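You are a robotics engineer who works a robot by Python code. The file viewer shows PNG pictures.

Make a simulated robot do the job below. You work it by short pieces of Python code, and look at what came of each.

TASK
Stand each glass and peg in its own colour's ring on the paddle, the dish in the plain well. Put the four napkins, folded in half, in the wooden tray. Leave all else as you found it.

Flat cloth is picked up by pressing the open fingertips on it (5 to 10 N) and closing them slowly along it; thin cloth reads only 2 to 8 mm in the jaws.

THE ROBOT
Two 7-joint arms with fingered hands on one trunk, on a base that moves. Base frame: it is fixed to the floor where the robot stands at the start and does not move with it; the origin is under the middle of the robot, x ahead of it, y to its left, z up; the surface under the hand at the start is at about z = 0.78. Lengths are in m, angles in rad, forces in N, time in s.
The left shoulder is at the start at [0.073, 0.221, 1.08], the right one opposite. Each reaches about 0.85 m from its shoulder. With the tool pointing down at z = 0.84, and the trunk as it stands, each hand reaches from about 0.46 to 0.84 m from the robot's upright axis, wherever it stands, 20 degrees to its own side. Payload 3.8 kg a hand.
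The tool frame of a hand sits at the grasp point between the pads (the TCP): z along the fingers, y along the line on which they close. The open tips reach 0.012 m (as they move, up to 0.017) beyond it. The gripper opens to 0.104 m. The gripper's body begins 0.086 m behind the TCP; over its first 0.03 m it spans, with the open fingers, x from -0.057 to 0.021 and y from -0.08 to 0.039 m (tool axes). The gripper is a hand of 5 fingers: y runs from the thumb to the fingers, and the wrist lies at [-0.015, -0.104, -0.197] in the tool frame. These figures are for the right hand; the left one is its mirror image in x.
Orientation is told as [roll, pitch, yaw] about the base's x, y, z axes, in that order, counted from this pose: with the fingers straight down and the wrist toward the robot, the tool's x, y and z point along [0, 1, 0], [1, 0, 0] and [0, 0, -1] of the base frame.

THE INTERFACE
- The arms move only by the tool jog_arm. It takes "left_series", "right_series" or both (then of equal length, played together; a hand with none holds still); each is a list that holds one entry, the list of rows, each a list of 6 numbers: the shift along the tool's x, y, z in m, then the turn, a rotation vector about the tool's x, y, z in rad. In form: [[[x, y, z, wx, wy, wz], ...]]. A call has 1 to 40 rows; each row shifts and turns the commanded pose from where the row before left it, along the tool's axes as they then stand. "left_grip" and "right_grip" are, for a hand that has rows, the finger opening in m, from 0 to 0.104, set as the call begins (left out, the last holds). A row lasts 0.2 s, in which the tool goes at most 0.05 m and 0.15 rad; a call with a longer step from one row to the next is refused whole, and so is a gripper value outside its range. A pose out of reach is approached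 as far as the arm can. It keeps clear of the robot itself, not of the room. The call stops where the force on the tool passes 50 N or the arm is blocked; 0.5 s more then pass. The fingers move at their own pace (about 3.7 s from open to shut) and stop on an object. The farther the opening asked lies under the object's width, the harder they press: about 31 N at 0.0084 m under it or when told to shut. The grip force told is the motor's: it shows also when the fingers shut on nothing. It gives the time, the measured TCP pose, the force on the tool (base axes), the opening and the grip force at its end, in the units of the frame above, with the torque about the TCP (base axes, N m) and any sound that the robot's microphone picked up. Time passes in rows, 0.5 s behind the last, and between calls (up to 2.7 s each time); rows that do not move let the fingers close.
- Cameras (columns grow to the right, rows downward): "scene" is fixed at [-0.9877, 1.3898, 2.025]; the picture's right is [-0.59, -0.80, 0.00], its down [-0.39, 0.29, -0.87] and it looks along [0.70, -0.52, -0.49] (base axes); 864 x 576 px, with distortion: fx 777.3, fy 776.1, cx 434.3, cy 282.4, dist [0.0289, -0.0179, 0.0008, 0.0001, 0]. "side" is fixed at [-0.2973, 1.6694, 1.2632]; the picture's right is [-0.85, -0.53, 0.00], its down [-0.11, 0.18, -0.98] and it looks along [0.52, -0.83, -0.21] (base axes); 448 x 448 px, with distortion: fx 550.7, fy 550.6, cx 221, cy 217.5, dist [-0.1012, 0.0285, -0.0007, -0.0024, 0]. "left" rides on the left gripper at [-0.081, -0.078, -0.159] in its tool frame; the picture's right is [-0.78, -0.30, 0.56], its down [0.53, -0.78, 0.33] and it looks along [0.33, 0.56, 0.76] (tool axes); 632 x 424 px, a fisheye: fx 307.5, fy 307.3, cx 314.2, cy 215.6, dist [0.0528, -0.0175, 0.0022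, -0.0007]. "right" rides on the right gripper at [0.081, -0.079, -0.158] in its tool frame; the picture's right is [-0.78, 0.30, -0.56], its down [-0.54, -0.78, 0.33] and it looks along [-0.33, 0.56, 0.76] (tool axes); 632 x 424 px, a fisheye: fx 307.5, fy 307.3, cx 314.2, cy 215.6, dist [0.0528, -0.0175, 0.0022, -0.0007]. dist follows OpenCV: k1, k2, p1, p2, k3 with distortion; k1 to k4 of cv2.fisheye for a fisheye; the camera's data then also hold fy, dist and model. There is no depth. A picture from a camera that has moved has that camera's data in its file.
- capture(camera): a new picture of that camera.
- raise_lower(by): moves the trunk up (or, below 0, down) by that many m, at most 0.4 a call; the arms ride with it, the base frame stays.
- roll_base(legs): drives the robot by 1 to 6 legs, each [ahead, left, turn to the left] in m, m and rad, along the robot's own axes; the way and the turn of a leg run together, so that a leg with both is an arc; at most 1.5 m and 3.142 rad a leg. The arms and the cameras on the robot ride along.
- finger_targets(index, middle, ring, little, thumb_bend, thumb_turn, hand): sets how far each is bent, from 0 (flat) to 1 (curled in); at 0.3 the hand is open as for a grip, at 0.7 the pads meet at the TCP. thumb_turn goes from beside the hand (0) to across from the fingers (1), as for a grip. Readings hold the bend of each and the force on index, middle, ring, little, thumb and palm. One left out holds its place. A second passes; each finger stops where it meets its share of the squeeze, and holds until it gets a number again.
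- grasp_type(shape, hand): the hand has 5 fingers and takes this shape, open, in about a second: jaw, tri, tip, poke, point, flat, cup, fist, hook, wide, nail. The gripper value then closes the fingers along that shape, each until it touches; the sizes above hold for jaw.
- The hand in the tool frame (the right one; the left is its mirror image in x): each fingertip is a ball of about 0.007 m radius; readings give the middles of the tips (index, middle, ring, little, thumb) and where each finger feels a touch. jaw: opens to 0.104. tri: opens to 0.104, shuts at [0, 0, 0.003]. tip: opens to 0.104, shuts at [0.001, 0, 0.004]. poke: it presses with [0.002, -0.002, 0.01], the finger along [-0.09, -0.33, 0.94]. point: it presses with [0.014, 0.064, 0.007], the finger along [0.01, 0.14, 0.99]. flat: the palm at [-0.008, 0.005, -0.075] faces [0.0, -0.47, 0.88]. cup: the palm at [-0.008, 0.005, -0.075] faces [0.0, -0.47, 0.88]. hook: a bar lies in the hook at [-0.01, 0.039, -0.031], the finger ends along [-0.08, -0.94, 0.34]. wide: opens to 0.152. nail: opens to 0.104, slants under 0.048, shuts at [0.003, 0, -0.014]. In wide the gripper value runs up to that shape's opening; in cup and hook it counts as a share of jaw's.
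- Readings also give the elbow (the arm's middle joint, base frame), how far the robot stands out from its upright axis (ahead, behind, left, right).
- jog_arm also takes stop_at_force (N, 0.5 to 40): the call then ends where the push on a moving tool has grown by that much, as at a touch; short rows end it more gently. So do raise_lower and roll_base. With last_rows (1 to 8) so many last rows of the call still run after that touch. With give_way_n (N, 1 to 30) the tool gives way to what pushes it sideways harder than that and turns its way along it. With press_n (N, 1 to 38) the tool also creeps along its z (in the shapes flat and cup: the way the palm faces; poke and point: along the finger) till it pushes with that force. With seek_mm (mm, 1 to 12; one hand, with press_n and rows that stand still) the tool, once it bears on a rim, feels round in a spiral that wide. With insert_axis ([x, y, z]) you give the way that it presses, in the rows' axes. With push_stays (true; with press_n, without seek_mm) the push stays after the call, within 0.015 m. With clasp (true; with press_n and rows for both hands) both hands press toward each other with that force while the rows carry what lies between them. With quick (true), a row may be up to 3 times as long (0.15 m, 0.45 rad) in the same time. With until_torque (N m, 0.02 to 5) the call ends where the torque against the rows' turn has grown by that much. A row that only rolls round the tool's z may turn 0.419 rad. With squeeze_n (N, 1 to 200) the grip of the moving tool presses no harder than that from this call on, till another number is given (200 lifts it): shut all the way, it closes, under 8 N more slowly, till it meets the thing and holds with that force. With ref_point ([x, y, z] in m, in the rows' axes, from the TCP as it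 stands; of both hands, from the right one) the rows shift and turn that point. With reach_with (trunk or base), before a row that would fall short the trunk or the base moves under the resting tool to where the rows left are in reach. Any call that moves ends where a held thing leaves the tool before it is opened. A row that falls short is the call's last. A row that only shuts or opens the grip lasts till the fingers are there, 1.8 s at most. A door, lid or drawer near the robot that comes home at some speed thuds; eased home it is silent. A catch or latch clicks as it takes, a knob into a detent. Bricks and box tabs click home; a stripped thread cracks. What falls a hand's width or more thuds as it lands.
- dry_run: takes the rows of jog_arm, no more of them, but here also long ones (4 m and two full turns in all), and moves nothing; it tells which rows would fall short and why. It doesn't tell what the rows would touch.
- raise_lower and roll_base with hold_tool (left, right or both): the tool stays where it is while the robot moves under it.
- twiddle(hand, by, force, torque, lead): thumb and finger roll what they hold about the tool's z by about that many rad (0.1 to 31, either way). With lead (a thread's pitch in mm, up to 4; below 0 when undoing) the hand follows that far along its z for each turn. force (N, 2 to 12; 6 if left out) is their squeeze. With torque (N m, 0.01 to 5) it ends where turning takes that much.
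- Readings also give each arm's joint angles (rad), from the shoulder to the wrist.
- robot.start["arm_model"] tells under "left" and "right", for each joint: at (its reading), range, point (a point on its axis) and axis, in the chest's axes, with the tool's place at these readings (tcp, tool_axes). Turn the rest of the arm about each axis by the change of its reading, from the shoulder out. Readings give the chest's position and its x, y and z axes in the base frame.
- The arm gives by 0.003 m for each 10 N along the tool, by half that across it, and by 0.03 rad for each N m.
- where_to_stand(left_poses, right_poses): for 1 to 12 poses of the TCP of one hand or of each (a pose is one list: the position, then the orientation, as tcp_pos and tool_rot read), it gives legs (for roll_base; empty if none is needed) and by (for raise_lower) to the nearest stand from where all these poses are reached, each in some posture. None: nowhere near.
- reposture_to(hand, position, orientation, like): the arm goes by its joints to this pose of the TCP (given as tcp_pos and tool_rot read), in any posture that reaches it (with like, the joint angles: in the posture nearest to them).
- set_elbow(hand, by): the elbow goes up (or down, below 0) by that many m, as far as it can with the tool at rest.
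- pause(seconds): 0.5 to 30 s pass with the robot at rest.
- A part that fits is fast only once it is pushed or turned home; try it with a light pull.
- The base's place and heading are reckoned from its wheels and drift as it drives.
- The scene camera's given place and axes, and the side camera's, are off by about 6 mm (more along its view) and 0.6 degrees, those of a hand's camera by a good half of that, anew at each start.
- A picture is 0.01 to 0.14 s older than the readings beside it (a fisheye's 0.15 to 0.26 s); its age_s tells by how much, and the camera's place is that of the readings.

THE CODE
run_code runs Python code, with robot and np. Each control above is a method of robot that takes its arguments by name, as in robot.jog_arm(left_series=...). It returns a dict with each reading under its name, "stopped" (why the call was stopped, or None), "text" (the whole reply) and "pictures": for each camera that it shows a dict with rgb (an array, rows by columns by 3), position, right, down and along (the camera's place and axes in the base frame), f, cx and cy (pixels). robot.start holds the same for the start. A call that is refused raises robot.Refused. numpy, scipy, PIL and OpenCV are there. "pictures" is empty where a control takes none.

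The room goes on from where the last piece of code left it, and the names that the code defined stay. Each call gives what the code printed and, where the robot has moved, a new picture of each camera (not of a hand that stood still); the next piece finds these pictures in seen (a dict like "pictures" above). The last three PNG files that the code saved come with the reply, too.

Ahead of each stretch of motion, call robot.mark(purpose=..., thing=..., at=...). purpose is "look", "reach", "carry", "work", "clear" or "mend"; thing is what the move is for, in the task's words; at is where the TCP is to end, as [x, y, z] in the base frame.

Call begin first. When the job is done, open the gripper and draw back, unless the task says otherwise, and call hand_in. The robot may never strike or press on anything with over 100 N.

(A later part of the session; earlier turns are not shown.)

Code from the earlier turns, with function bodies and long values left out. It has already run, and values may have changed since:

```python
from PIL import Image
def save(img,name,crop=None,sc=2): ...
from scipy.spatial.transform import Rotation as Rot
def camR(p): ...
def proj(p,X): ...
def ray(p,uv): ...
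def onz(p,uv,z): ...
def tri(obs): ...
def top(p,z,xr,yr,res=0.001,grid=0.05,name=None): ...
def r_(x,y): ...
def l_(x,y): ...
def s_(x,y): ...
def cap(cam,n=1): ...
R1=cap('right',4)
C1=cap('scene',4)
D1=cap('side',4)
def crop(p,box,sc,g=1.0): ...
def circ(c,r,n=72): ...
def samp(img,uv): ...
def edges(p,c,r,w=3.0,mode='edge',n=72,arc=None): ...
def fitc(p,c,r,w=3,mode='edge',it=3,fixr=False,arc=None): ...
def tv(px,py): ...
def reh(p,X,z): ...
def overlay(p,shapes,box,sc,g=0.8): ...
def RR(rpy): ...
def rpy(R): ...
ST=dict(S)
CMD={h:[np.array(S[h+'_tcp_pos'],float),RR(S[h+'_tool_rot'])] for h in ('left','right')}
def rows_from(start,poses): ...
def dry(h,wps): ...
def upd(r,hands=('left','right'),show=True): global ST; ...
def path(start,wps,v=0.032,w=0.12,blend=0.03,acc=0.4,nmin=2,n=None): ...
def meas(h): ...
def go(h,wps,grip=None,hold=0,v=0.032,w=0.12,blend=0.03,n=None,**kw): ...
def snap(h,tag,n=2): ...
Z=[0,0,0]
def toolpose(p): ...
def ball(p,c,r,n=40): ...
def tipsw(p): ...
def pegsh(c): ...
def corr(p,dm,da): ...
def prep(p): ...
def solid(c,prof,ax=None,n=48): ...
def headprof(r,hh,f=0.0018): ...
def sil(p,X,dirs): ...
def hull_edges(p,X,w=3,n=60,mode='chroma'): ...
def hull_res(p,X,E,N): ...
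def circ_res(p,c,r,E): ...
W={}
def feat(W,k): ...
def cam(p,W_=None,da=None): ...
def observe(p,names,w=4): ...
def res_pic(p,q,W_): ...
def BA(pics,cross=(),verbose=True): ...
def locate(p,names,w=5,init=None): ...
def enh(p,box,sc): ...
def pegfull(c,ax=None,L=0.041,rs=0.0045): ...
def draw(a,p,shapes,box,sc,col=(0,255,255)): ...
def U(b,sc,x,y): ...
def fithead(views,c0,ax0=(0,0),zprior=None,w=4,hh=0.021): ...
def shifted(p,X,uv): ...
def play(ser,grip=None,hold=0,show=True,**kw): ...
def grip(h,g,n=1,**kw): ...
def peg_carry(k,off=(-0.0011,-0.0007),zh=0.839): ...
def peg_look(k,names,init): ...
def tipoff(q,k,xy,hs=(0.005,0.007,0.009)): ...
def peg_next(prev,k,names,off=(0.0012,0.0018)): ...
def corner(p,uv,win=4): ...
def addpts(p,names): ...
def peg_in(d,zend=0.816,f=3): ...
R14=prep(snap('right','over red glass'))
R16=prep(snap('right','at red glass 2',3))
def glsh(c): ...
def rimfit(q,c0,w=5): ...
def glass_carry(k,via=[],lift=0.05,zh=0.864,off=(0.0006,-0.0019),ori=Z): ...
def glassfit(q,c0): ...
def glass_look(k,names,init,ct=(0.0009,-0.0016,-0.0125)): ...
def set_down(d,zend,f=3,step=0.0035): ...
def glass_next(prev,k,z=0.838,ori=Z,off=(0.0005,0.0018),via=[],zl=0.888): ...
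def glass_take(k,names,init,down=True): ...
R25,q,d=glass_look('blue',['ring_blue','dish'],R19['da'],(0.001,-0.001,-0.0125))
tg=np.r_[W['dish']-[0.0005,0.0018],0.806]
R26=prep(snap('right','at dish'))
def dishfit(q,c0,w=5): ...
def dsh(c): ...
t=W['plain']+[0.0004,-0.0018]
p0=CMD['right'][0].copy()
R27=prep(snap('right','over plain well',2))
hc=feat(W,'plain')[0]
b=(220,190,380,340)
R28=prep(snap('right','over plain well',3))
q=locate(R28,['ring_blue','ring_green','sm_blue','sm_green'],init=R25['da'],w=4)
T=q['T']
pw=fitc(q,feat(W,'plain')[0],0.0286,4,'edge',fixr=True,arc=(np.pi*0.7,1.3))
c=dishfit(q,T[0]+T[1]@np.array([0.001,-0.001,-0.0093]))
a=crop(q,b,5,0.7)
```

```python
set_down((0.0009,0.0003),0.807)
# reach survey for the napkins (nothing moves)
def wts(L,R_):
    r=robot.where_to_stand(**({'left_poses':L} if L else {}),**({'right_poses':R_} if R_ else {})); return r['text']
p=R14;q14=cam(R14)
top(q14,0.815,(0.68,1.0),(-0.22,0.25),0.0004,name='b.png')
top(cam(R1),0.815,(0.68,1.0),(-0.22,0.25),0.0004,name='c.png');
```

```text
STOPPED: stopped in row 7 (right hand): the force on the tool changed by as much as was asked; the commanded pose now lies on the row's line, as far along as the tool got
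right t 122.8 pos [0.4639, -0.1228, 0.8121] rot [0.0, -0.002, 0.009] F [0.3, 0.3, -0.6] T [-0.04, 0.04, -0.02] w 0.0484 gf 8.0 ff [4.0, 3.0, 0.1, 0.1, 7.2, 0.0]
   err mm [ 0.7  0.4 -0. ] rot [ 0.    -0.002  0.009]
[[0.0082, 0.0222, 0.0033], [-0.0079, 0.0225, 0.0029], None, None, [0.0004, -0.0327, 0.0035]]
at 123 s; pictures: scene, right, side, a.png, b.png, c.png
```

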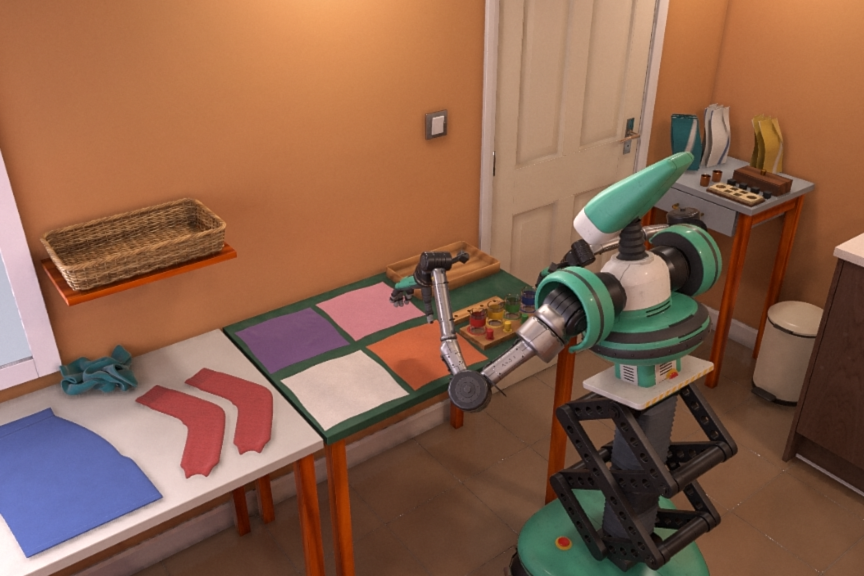

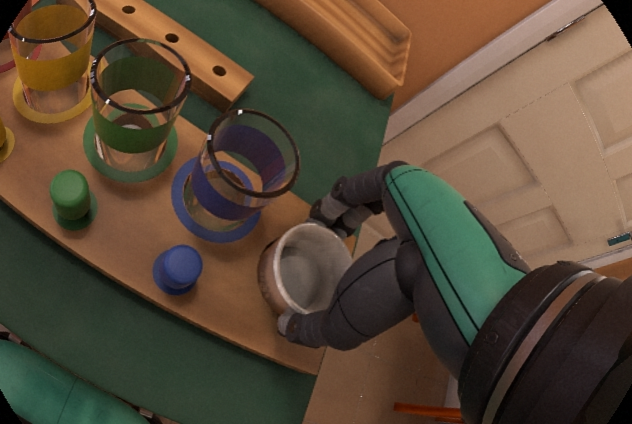

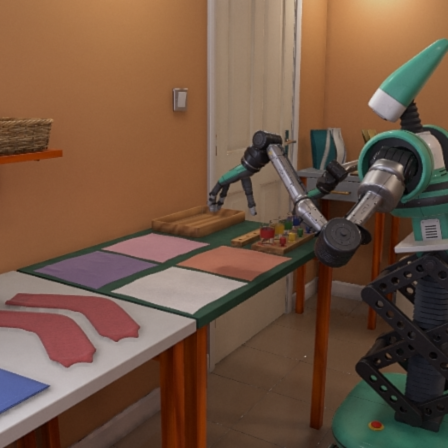

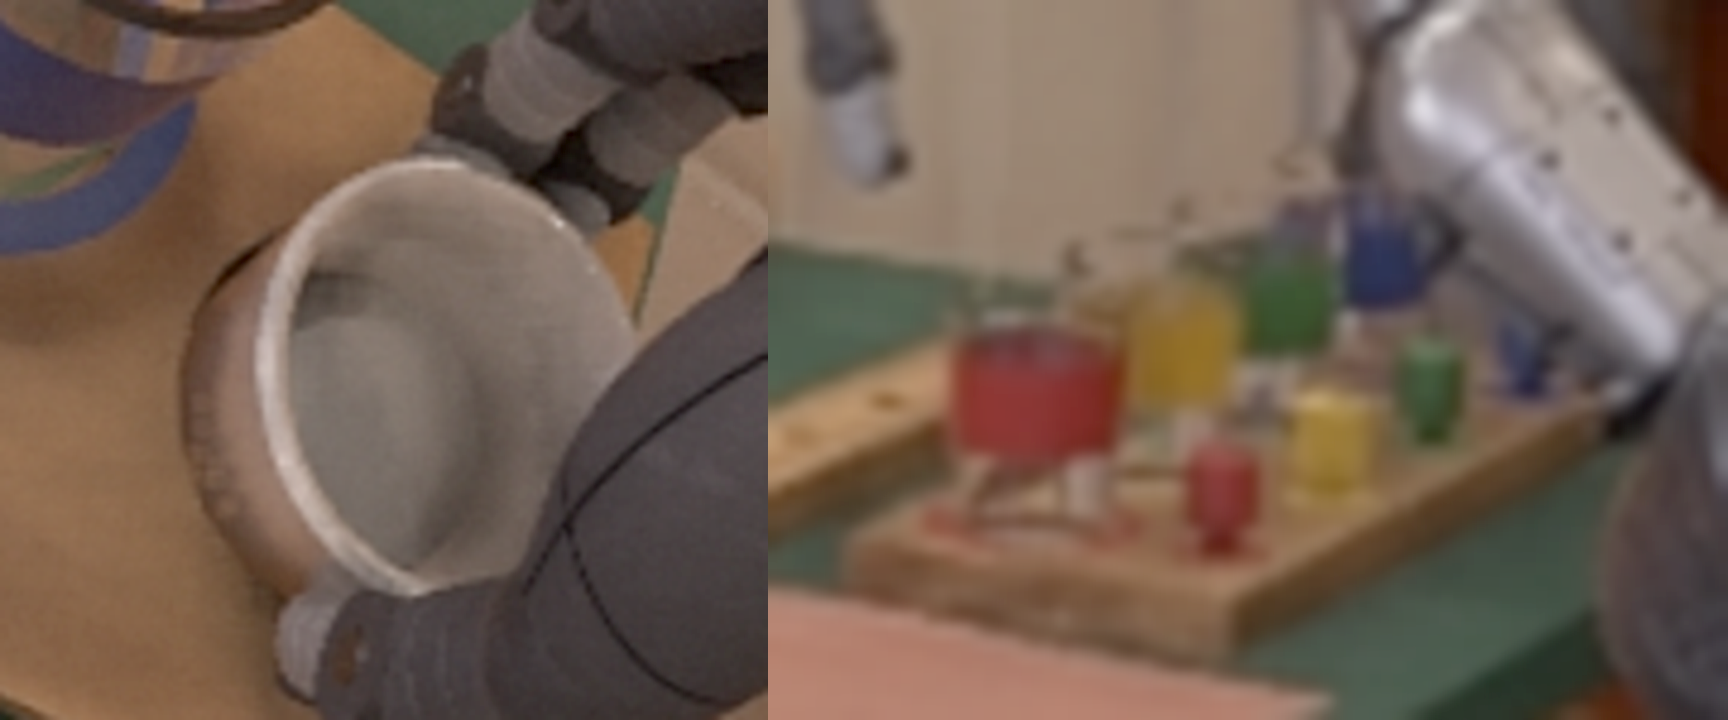

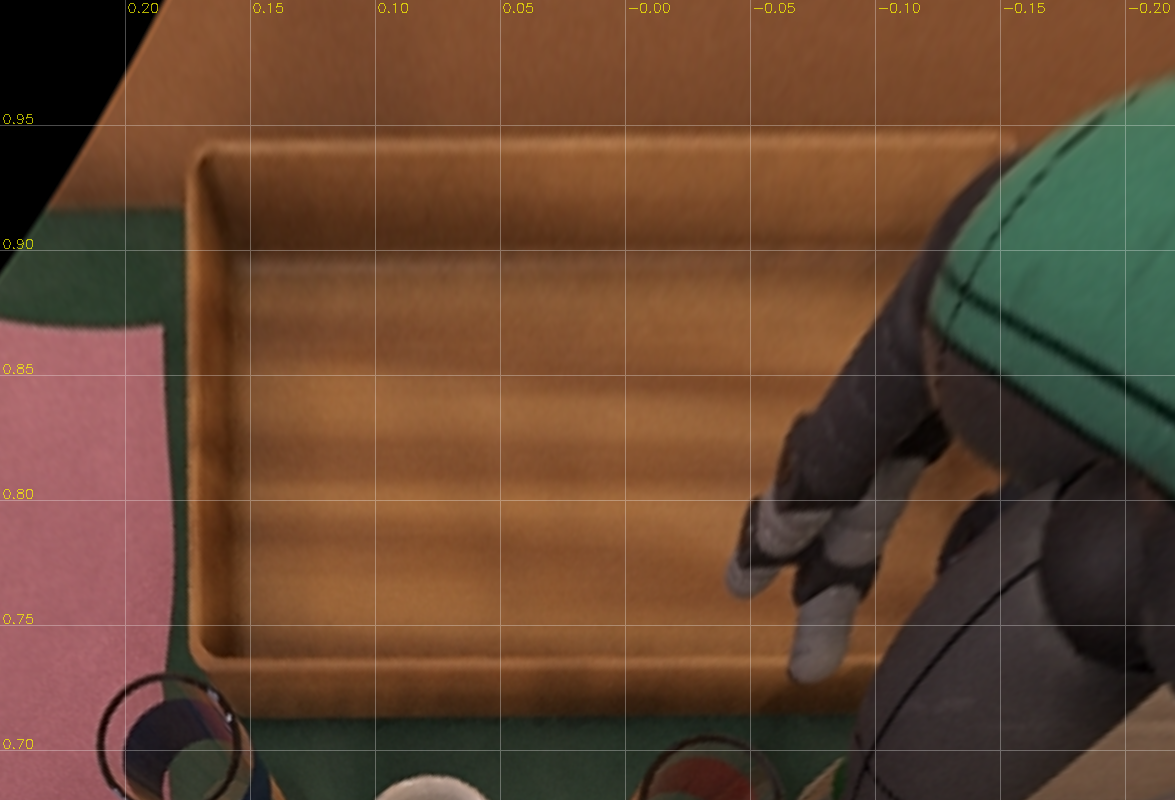

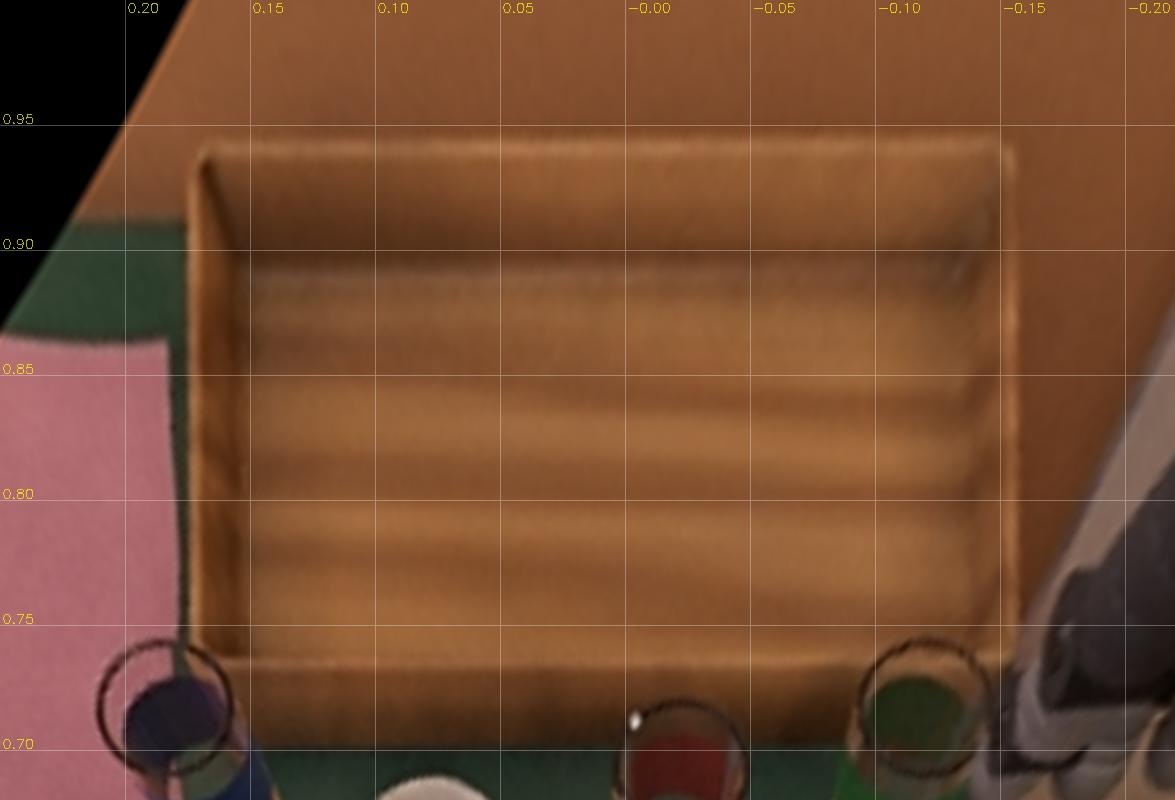

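```python
p0=CMD['right'][0].copy()
robot.mark(purpose='clear',thing='dish',at=[0.49,-0.11,0.93])
grip('right',0.075); assert ST['right_grip_width']>0.068
r=go('right',[([p0[0],p0[1],0.875],Z),([0.49,-0.11,0.93],Z)],v=0.028,blend=0.02,hold=2)
R29=prep(snap('right','paddle done',3))
Image.fromarray(crop(R29,(0,60,420,424),3.2,0.8)).save('a.png')
print('shelf',tri([(C1,np.array([237,254.])),(D1,np.array([62,152.]))]))
print('table far edge',onz(C1,np.array([222,329.]),0.779),onz(C1,np.array([386,273.]),0.779))
print('legs',onz(C1,np.array([551,503.]),0.0),tri([(C1,np.array([566,362.])),(D1,np.array([323,290.]))]))
def dry2(wl,wr,base=(0,0)):
    o=np.array([base[0]-ST['robot x, y, heading'][0],base[1]-ST['robot x, y, heading'][1],0]) if base is not None else np.zeros(3)
    a={h+'_series':[rows_from(CMD[h],[(np.array(p,float)-o,RR(r)) for p,r in w])] for h,w in (('left',wl),('right',wr))}
    return ' | '.join(l for l in robot.dry_run(**a)['text'].split('\n') if 'fingertips' not in l)
for sp in (0.22,0.20,0.19,0.18,0.16):
    print(sp,dry2([([0.5,sp/2,0.79],Z)],[([0.5,-sp/2,0.79],Z)]))
```

```text
right t 124.3 pos [0.4637, -0.1236, 0.8119] rot [0.0, -0.002, 0.009] F [0.3, 0.4, 0.6] T [-0.05, -0.06, -0.04] w 0.0783 gf 0.1 ff [0.1, 0.8, 0.0, 0.0, 0.0, 0.0]
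   err mm [ 0.5 -0.4 -0.2] rot [ 0.    -0.002  0.009]
right t 126.2 pos [0.4904, -0.1104, 0.9299] rot [0.0, -0.002, 0.009] F [0.0, 0.5, -0.7] T [-0.07, -0.05, -0.05] w 0.0768 gf 0.0 ff [0.1, 0.1, 0.0, 0.0, 0.1, 0.0]
   err mm [ 0.4 -0.4 -0.1] rot [ 0.    -0.002  0.009]
shelf (array([0.7335, 0.748 , 1.1295]), [array([-2.5, -2. ]), array([2.6, 2.1])])
table far edge [0.9553 0.7359 0.779 ] [0.9581 0.1527 0.779 ]
legs [ 0.3976 -0.1481  0.    ] (array([ 0.431 , -0.198 ,  0.5572]), [array([1.2, 2.2]), array([-1.4, -1.6])])
0.22 every row is in reach
0.2 every row is in reach
0.19 every row is in reach
0.18 every row is in reach
0.16 every row is in reach
at 126 s; pictures: scene, right, side, a.png
```

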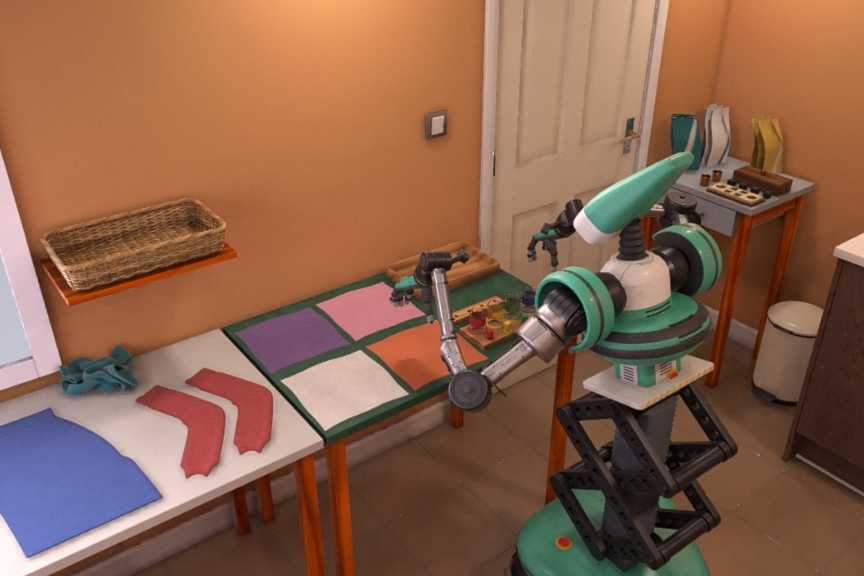

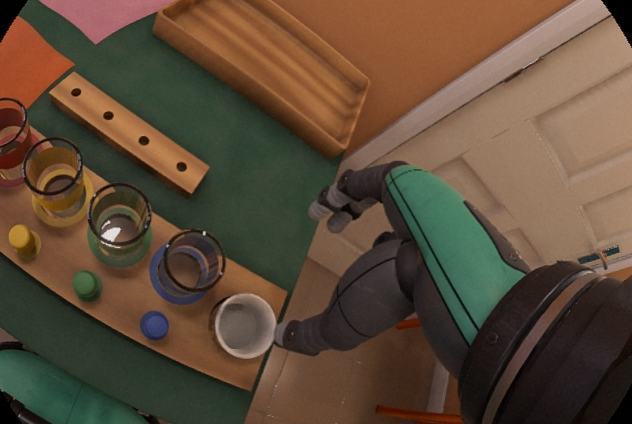

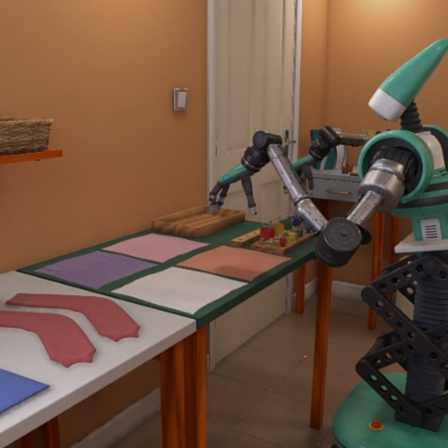

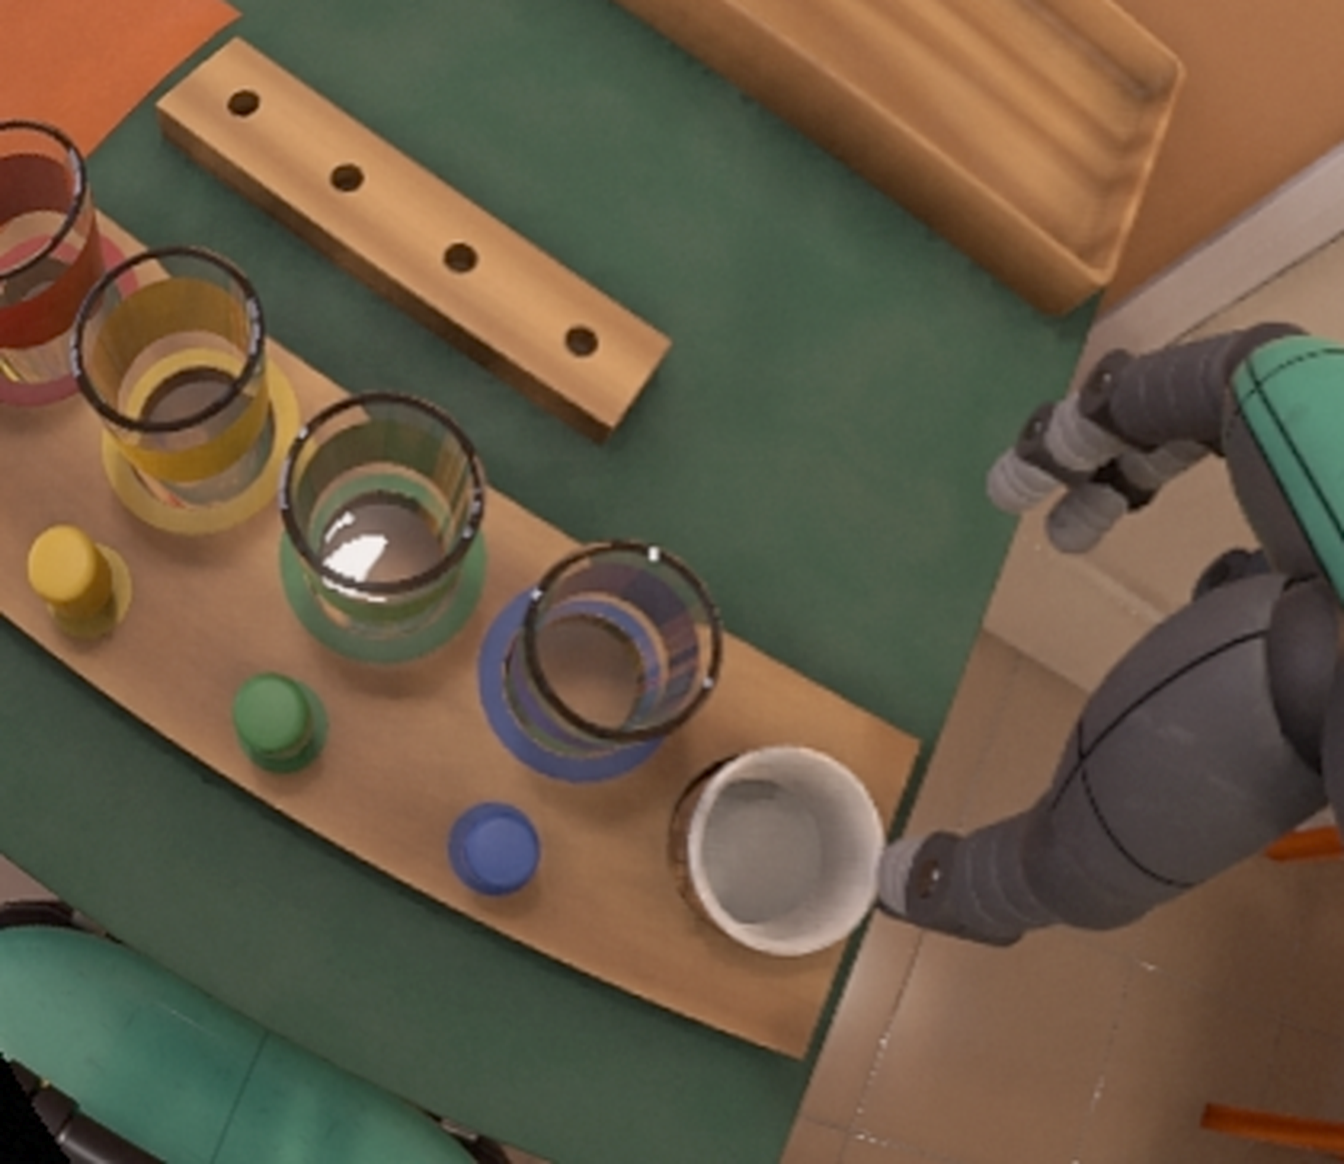

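```python
def oL(p=0): return [-0.1,p,-0.1]
def oR(p=0): return [0.1,p,0.1]
def pair(seq,d=0.095): return [([x,y+d,z],oL(p)) for x,y,z,p in seq],[([x,y-d,z],oR(p)) for x,y,z,p in seq]
def short(t): return t[:260]
for base in [(0.06,0.42),(0.10,0.42),(0.10,0.5),(0.14,0.45)]:
    print(base,'white',short(dry2(*pair([(0.495,0.598,0.9,0),(0.495,0.598,0.79,0),(0.495,0.598,0.95,0)]),base)))
    print(base,'purple',short(dry2(*pair([(0.6,0.598,0.95,0),(0.79,0.598,0.85,0),(0.79,0.598,0.79,0),(0.79,0.598,0.9,0)]),base)))
for base in [(0.06,0.17),(0.10,0.17),(0.10,0.10),(0.14,0.17)]:
    print(base,'orange',short(dry2(*pair([(0.495,0.34,0.9,0),(0.495,0.34,0.79,0),(0.495,0.34,0.95,0)]),base)))
    print(base,'pink',short(dry2(*pair([(0.6,0.33,0.95,0),(0.79,0.33,0.85,0),(0.79,0.33,0.79,0),(0.79,0.33,0.95,0)]),base)))
    print(base,'trayback',short(dry2(*pair([(0.7,0.2,0.97,0),(0.91,0.009,0.95,-0.4),(0.91,0.009,0.90,-0.4),(0.85,0.009,0.86,-0.3),(0.775,0.009,0.797,-0.15)]),base)))
    print(base,'trayfwd',short(dry2(*pair([(0.7,0.2,0.97,0),(0.72,0.009,0.93,0),(0.82,0.009,0.87,0),(0.885,0.009,0.797,0)]),base)))
```

```text
(0.06, 0.42) white every row is in reach
(0.06, 0.42) purple every row is in reach
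(0.1, 0.42) white left hand would fall short: row 1, 2, 3 (row 1: joint 4 at its end (1 is at the shoulder); short by 0.007 m and 0.0 rad; another posture of the arm reaches the last pose; with reach_with the robot looks for a place from which the rows are in reach)
(0.1, 0.42) purple every row is in reach
(0.1, 0.5) white left hand would fall short: row 1, 2, 3 (row 1: joint 4 at its end (1 is at the shoulder); short by 0.051 m and 0.035 rad; the last pose is in reach with the trunk moved by -0.1 m; with reach_with the robot looks for a place from which the rows are in reach)
(0.1, 0.5) purple every row is in reach
(0.14, 0.45) white left hand would fall short: row 1, 2, 3 (row 1: joint 4 at its end (1 is at the shoulder); short by 0.068 m and 0.052 rad; the last pose is in reach with the trunk moved by -0.15 m; with reach_with the robot looks for a place from which the rows are in reach)
(0.14, 0.45) purple every row is in reach
(0.06, 0.17) orange every row is in reach
(0.06, 0.17) pink every row is in reach
(0.06, 0.17) trayback left hand would fall short: row 2, 3, 4 (row 2: the arm is stretched; short by 0.046 m and 0.07 rad; another posture of the arm reaches the last pose; with reach_with the robot looks for a place from which the rows are in reach) | right hand would fall short: 
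(0.06, 0.17) trayfwd left hand would fall short: row 3, 4 (row 3: the arm is stretched; short by 0.018 m and 0.0 rad; no clear posture reaches the last pose from here; it does with the base 0.1 m ahead and 0.0 to the left and the trunk moved by -0.15; with reach_with the robot loo
(0.1, 0.17) orange left hand would fall short: row 1, 2, 3 (row 1: joint 4 at its end (1 is at the shoulder); short by 0.011 m and 0.0 rad; another posture of the arm reaches the last pose; with reach_with the robot looks for a place from which the rows are in reach)
(0.1, 0.17) pink every row is in reach
(0.1, 0.17) trayback every row is in reach
(0.1, 0.17) trayfwd left hand would fall short: row 4 (row 4: the arm is stretched; short by 0.062 m and 0.0 rad; the last pose is in reach with the trunk moved by -0.1 m; with reach_with the robot looks for a place from which the rows are in reach) | right hand would fall short:
(0.1, 0.1) orange every row is in reach
(0.1, 0.1) pink every row is in reach
(0.1, 0.1) trayback every row is in reach
(0.1, 0.1) trayfwd left hand would fall short: row 4 (row 4: the arm is stretched; short by 0.029 m and 0.0 rad; the last pose is in reach with the trunk moved by -0.15 m; with reach_with the robot looks for a place from which the rows are in reach) | right hand would fall short
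(0.14, 0.17) orange left hand would fall short: row 1, 2, 3 (row 1: joint 4 at its end (1 is at the shoulder); short by 0.055 m and 0.052 rad; the last pose is in reach with the trunk moved by -0.1 m; with reach_with the robot looks for a place from which the rows are in reach)
(0.14, 0.17) pink every row is in reach
(0.14, 0.17) trayback every row is in reach
(0.14, 0.17) trayfwd left hand would fall short: row 4 (row 4: the arm is stretched; short by 0.009 m and 0.0 rad; the last pose is in reach with the trunk moved by -0.15 m; with reach_with the robot looks for a place from which the rows are in reach)
at 126 s; pictures: scene, side
```

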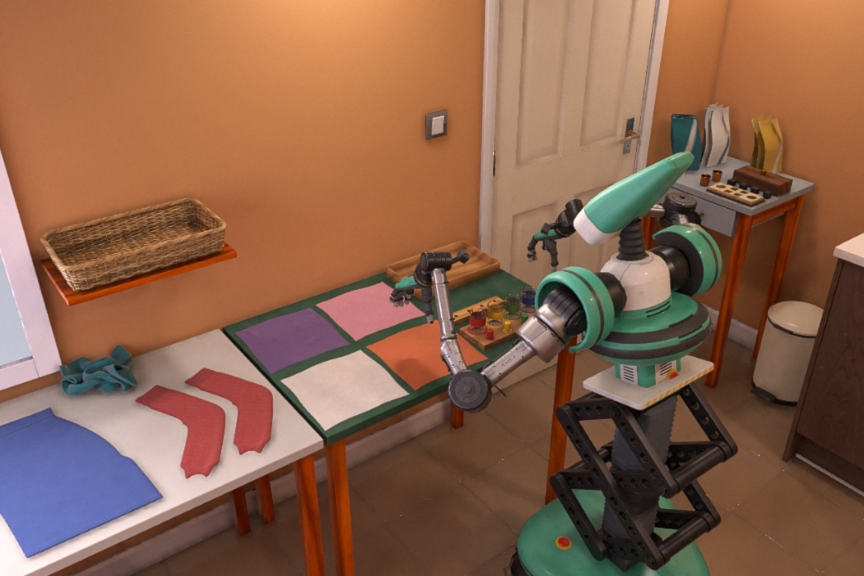

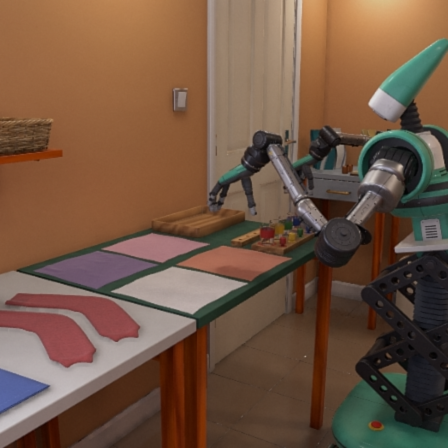

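```python
def sync():
    for h in ('left','right'): CMD[h]=meas(h)
def go2(seq,d=0.09,grip=None,hold=0,v=0.03,w=0.1,blend=0.03,**kw):
    wl,wr=seq if isinstance(seq,tuple) else pair(seq,d)
    a=path(CMD['left'],wl,v,w,blend);b=path(CMD['right'],wr,v,w,blend);n=max(len(a),len(b))
    return play({'left':path(CMD['left'],wl,v,w,blend,n=n),'right':path(CMD['right'],wr,v,w,blend,n=n)},grip,hold,**kw)
robot.mark(purpose='reach',thing='pink napkin',at=[0.79,0.33,0.79])
r=upd(robot.roll_base(legs=[[0.097,0.119,-0.003]]));print(ST['robot x, y, heading'],ST['left_elbow'],ST['right_elbow'])
assert not r['stopped']
r=upd(robot.grasp_type(shape='tri',hand='left'),('left',));sync()
print(dry2(*pair([(0.79,0.33,0.87,0),(0.79,0.33,0.79,0)],0.09),None))
wl,wr=pair([(0.79,0.33,0.865,0)],0.09)
r=go2((wl,[([0.68,0.12,0.93],[0.05,0,0.05])]+wr),grip=0.05,hold=2)
print(ST['left_elbow'],ST['right_elbow'],ST['left_fingertips'],ST['right_fingertips'])
RA=prep(snap('right','over pink'));LA=prep(snap('left','over pink'))
Image.fromarray(np.hstack([top(cam(LA),0.779,(0.6,0.98),(0.15,0.52),0.0005),top(cam(RA),0.779,(0.6,0.98),(0.15,0.52),0.0005)])).save('a.png')
```

```text
left t 128.1 pos [0.5659, 0.4939, 0.9483] rot [-0.002, -0.007, 0.0] F [0.0, -0.5, 0.1] T [0.07, 0.01, 0.05] w 0.1038 gf 0.0 ff [0.1, 0.1, 0.0, 0.1, 0.1, 0.1]
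right t 128.1 pos [0.5862, 0.0099, 0.9294] rot [-0.002, -0.002, 0.004] F [-0.2, 1.0, -0.1] T [-0.14, -0.04, -0.08] w 0.0768 gf 0.0 ff [0.1, 0.0, 0.1, 0.1, 0.0, 0.0]
[0.095, 0.1214, 0.001] [0.2292, 0.5821, 0.9219] [0.3692, -0.3128, 1.088]
left t 129.0 pos [0.5652, 0.4926, 0.9493] rot [-0.002, -0.009, 0.0] F [-0.4, -0.2, 0.2] T [0.04, -0.04, 0.02] w 0.1021 gf 0.1 ff [0.1, 0.0, 0.0, 0.0, 0.0, 0.0]
every row is in reach
left t 132.3 pos [0.7898, 0.4199, 0.8642] rot [-0.1, -0.001, -0.096] F [-0.5, 0.0, 0.4] T [0.02, -0.06, 0.02] w 0.0499 gf 0.0 ff [0.1, 0.0, 0.0, 0.1, 0.0, 0.0]
right t 132.3 pos [0.7899, 0.24, 0.8645] rot [0.1, 0.005, 0.096] F [0.1, 0.0, -0.2] T [0.01, 0.01, 0.0] w 0.0499 gf 0.0 ff [0.0, 0.1, 0.0, 0.0, 0.0, 0.1]
   err mm [-0.2 -0.1 -0.8] rot [-0.    -0.001  0.004]
   err mm [-0.1 -0.  -0.5] rot [-0.     0.005 -0.004]
[0.3817, 0.488, 0.9412] [0.452, -0.0331, 1.061] [[-0.0081, 0.0324, 0.0037], [0.0076, 0.0325, 0.0045], [0.024, -0.007, -0.056], [0.0368, -0.008, -0.0619], [0.0002, -0.0334, 0.0026]] [[0.0081, 0.0323, 0.0041], [-0.0093, 0.0319, 0.0037], [-0.0248, -0.0071, -0.0561], [-0.0361, -0.0081, -0.0621], [0.0001, -0.0326, 0.0025]]
at 132 s; pictures: scene, right, left, side, a.png
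```

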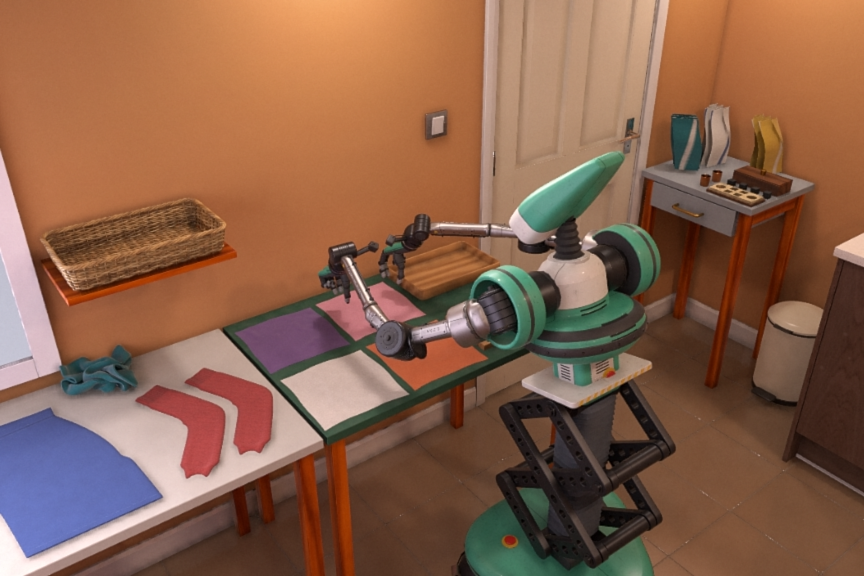

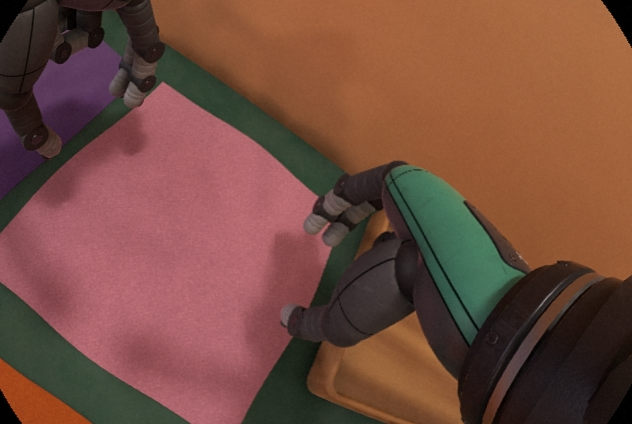

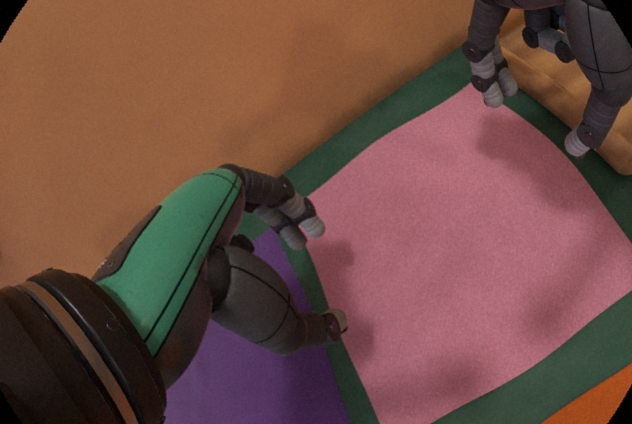

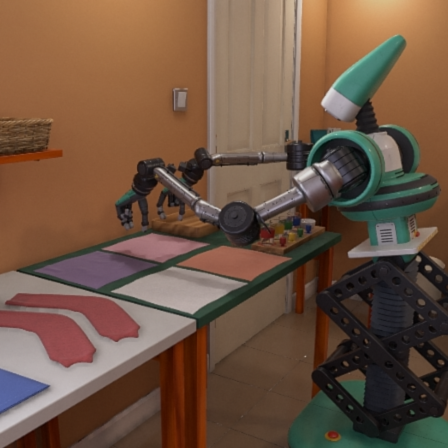

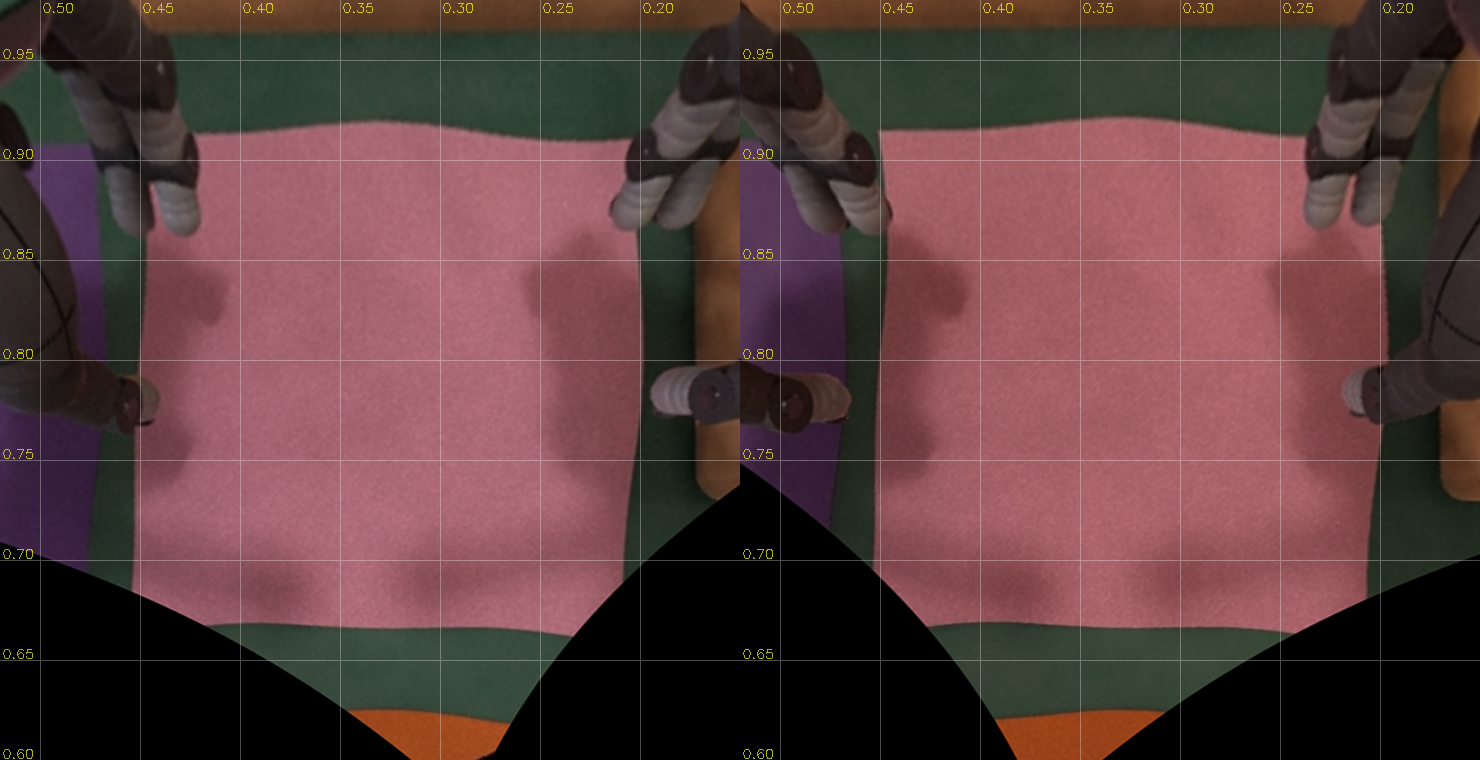

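```python
robot.mark(purpose='reach',thing='pink napkin',at=[0.789,0.325,0.79])
r=go2(([([0.791,0.4145,0.82],oL()),([0.791,0.4145,0.795],oL())],[([0.7875,0.2345,0.82],oR()),([0.7875,0.2345,0.795],oR())]),v=0.02)
r=play({'left':[],'right':[]},hold=5,press_n=7,squeeze_n=20)
print(r['text'])
def look(name='a.png',box=(60,130,280,290),sc=6):
    global RA,LA,CA,DA
    RA=prep(snap('right','x'));LA=prep(snap('left','x'));CA=cap('scene',2);DA=cap('side',2)
    Image.fromarray(np.hstack([crop(LA,(0,0,632,424),1.5,0.8),crop(RA,(0,0,632,424),1.5,0.8)])).save(name)
look()
```

```text
left t 134.0 pos [0.791, 0.4152, 0.7945] rot [-0.098, -0.002, -0.096] F [-0.3, -0.3, 0.0] T [0.06, -0.03, 0.03] w 0.0499 gf 0.0 ff [0.0, 0.0, 0.0, 0.1, 0.1, 0.1]
right t 134.0 pos [0.7877, 0.2348, 0.796] rot [0.099, 0.001, 0.096] F [0.3, 1.1, 2.0] T [-0.09, -0.06, -0.02] w 0.0499 gf 0.1 ff [0.0, 0.2, 0.1, 0.0, 0.1, 0.0]
   err mm [ 0.   0.7 -0.5] rot [ 0.002 -0.002  0.004]
   err mm [0.2 0.3 1. ] rot [-0.001  0.001 -0.004]
left t 135.4 pos [0.791, 0.4141, 0.7929] rot [-0.098, -0.012, -0.098] F [0.4, -0.6, 7.2] T [0.13, -0.23, 0.04] w 0.0502 gf 0.1 ff [0.0, 6.3, 0.1, 0.0, 0.0, 0.0]
right t 135.4 pos [0.7881, 0.2345, 0.7951] rot [0.098, -0.007, 0.096] F [1.4, 0.3, 7.2] T [-0.07, -0.27, -0.01] w 0.0499 gf 0.0 ff [0.0, 2.2, 0.0, 0.1, 0.0, 0.1]
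   err mm [0.  0.  2.1] rot [ 0.001 -0.012  0.002]
   err mm [ 0.6 -0.2  2.1] rot [-0.001 -0.007 -0.004]
t: 135.4
left_tcp_pos: [0.791, 0.4141, 0.7929]
left_tool_rot: [-0.098, -0.012, -0.098]
left_force: [0.4, -0.6, 7.2]
left_mean force: [0.35, -0.39, 4.83]
left_torque: [0.13, -0.23, 0.04]
left_grip_width: 0.0502
left_grip_force: 0.1
left_shape: tri
left_bend: [0.51, 0.51, 0.95, 0.96, 0.51, 1.0]
left_finger forces: [0.0, 6.3, 0.1, 0.0, 0.0, 0.0]
left_fingertips: [[-0.0081, 0.0324, 0.0037], [0.0088, 0.0321, 0.0033], [0.024, -0.007, -0.056], [0.0368, -0.008, -0.0619], [0.0002, -0.0334, 0.0026]]
left_touch: [-, [0.0136, 0.0303, 0.0111], -, -, -]
left_joint angles: [0.988, 0.536, -0.361, 1.23, 0.728, -1.197, 0.058]
left_elbow: [0.3679, 0.4809, 0.9148]
right_tcp_pos: [0.7881, 0.2345, 0.7951]
right_tool_rot: [0.098, -0.007, 0.096]
right_force: [1.4, 0.3, 7.2]
right_mean force: [1.29, 0.41, 5.53]
right_torque: [-0.07, -0.27, -0.01]
right_grip_width: 0.0499
right_grip_force: 0.0
right_shape: tri
right_bend: [0.51, 0.51, 0.95, 0.96, 0.51, 1.0]
right_finger forces: [0.0, 2.2, 0.0, 0.1, 0.0, 0.1]
right_fingertips: [[0.0081, 0.0323, 0.0041], [-0.0093, 0.0319, 0.0037], [-0.0248, -0.0071, -0.0561], [-0.0361, -0.0081, -0.0621], [0.0001, -0.0326, 0.0025]]
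right_touch: [-, [-0.013, 0.0311, 0.0121], -, -, -]
right_joint angles: [1.609, -0.138, -1.553, 0.703, -2.171, 0.948, -2.194]
right_elbow: [0.448, -0.033, 1.0289]
left joints allow a turn about the tool's z of: [0.873, -1.745]
right joints allow a turn about the tool's z of: [0.349, -0.524]
trunk travel left (down, up): [-0.166, 0.291]
robot x, y, heading: [0.0947, 0.1211, 0.001]
stands out: [0.76, 0.39, 0.43, 0.35]
chest position: [0.1281, 0.1203, 1.0894]
chest axes: [[0.976, -0.0047, -0.2177], [0.0049, 1.0, 0.0004], [0.2177, -0.0014, 0.976]]
at 135 s; pictures: scene, right, left, side, a.png
```

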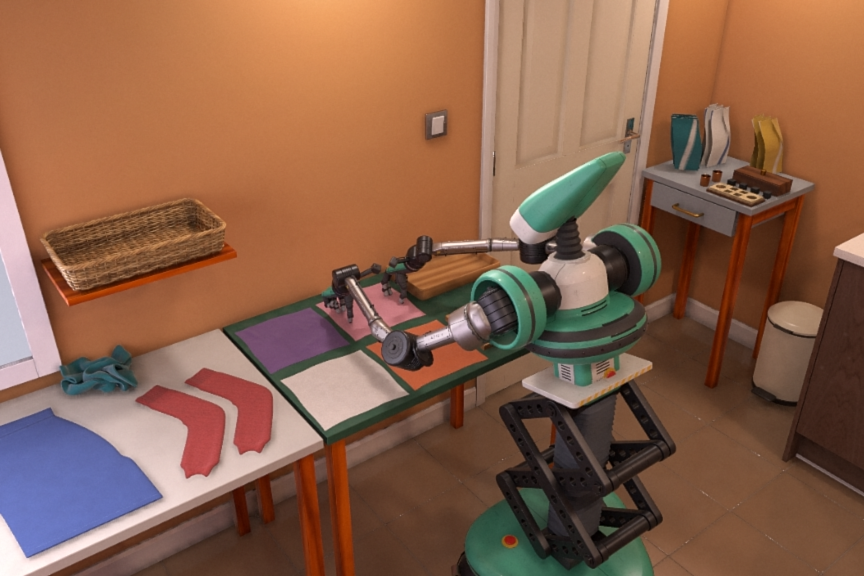

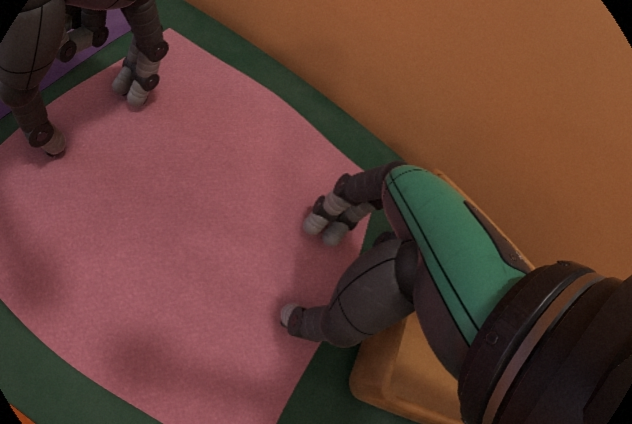

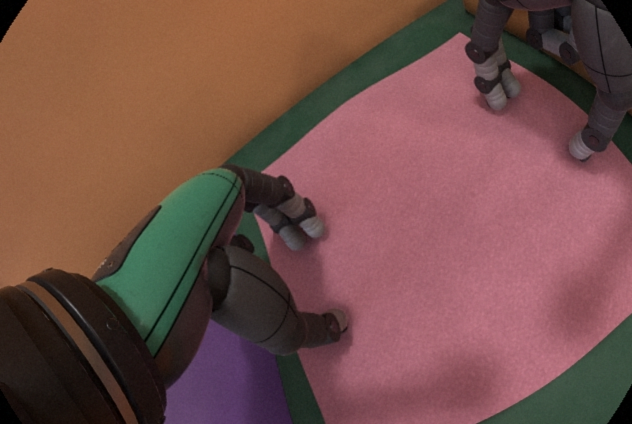

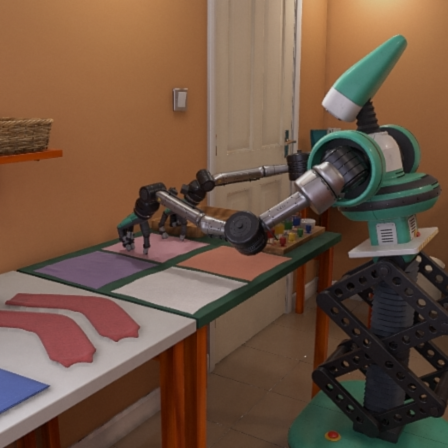

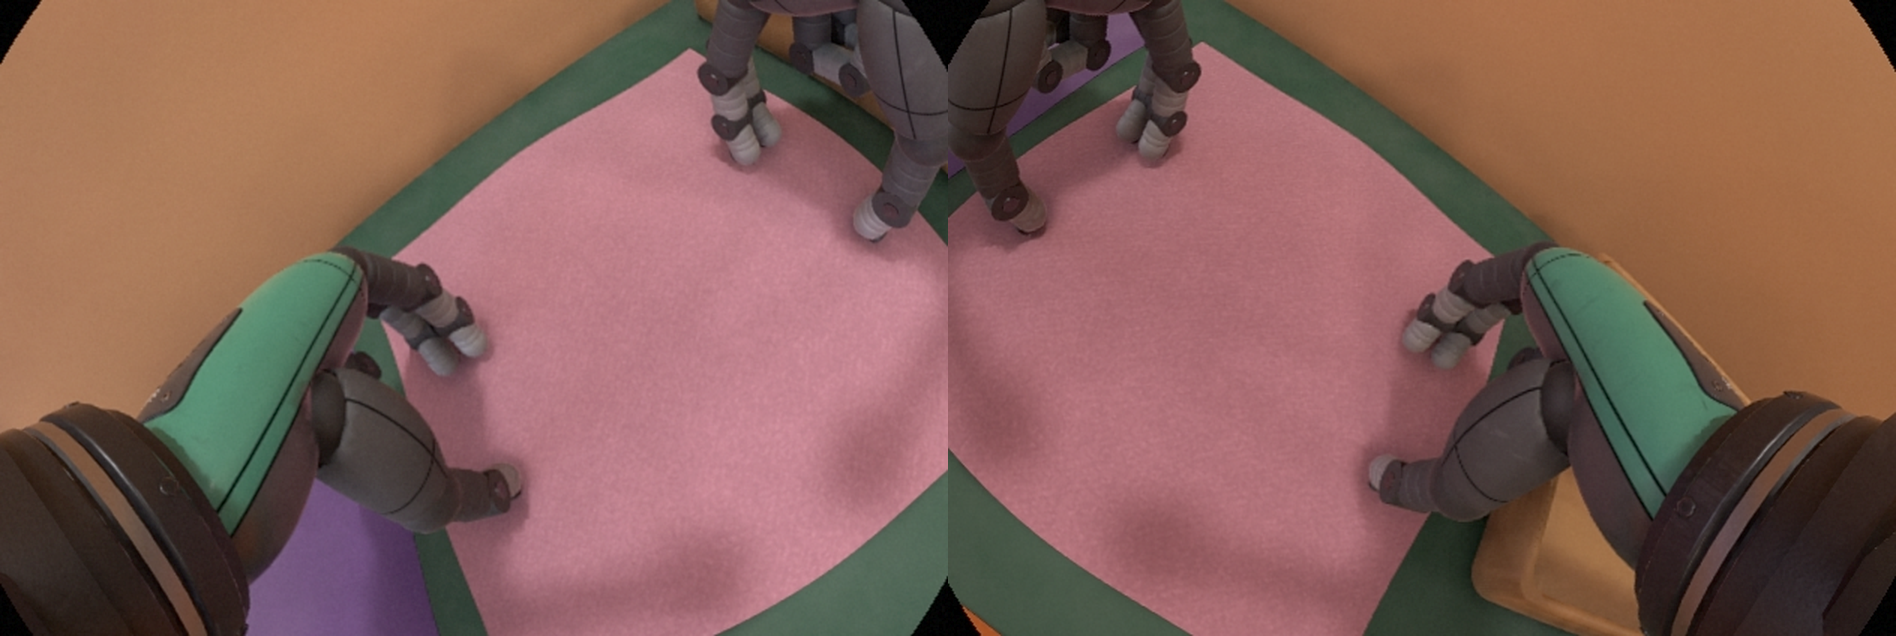

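```python
def press2(pl,pr,n=3,hold=2,f=7,grip=None,**kw):
    ser={}
    for h,o in (('left',pl),('right',pr)):
        R0_=CMD[h][1];rv=Rot.from_matrix(R0_.T@RR(o)).as_rotvec()
        ser[h]=[(CMD[h][0].copy(),R0_@Rot.from_rotvec(rv*(i+1)/n).as_matrix()) for i in range(n)]
    r=play(ser,grip,hold,press_n=f,**kw); print(ST['left_touch'] if 'left_touch' in r else None,ST['right_touch'] if 'right_touch' in r else None); return r
r=press2(oL(-0.03),oR(-0.035))
```

```text
left t 136.9 pos [0.7902, 0.414, 0.7935] rot [-0.096, -0.037, -0.096] F [-0.9, 0.4, 7.5] T [0.04, 0.13, 0.0] w 0.0496 gf 0.0 ff [0.0, 1.5, 0.0, 0.0, 0.1, 0.1]
right t 136.9 pos [0.7869, 0.2343, 0.7952] rot [0.101, -0.038, 0.097] F [0.8, 0.0, 6.3] T [-0.08, 0.03, 0.0] w 0.0493 gf 0.1 ff [0.1, 0.4, 0.0, 0.0, 0.7, 0.0]
   err mm [-0.7 -0.1  2.1] rot [ 0.003 -0.007  0.004]
   err mm [-0.6 -0.4  2.1] rot [ 0.001 -0.003 -0.003]
[None, [0.0132, 0.0304, 0.0126], None, None, None] [None, [-0.0129, 0.0312, 0.0131], None, None, [-0.0068, -0.0346, 0.0115]]
at 137 s; pictures: scene, side
```

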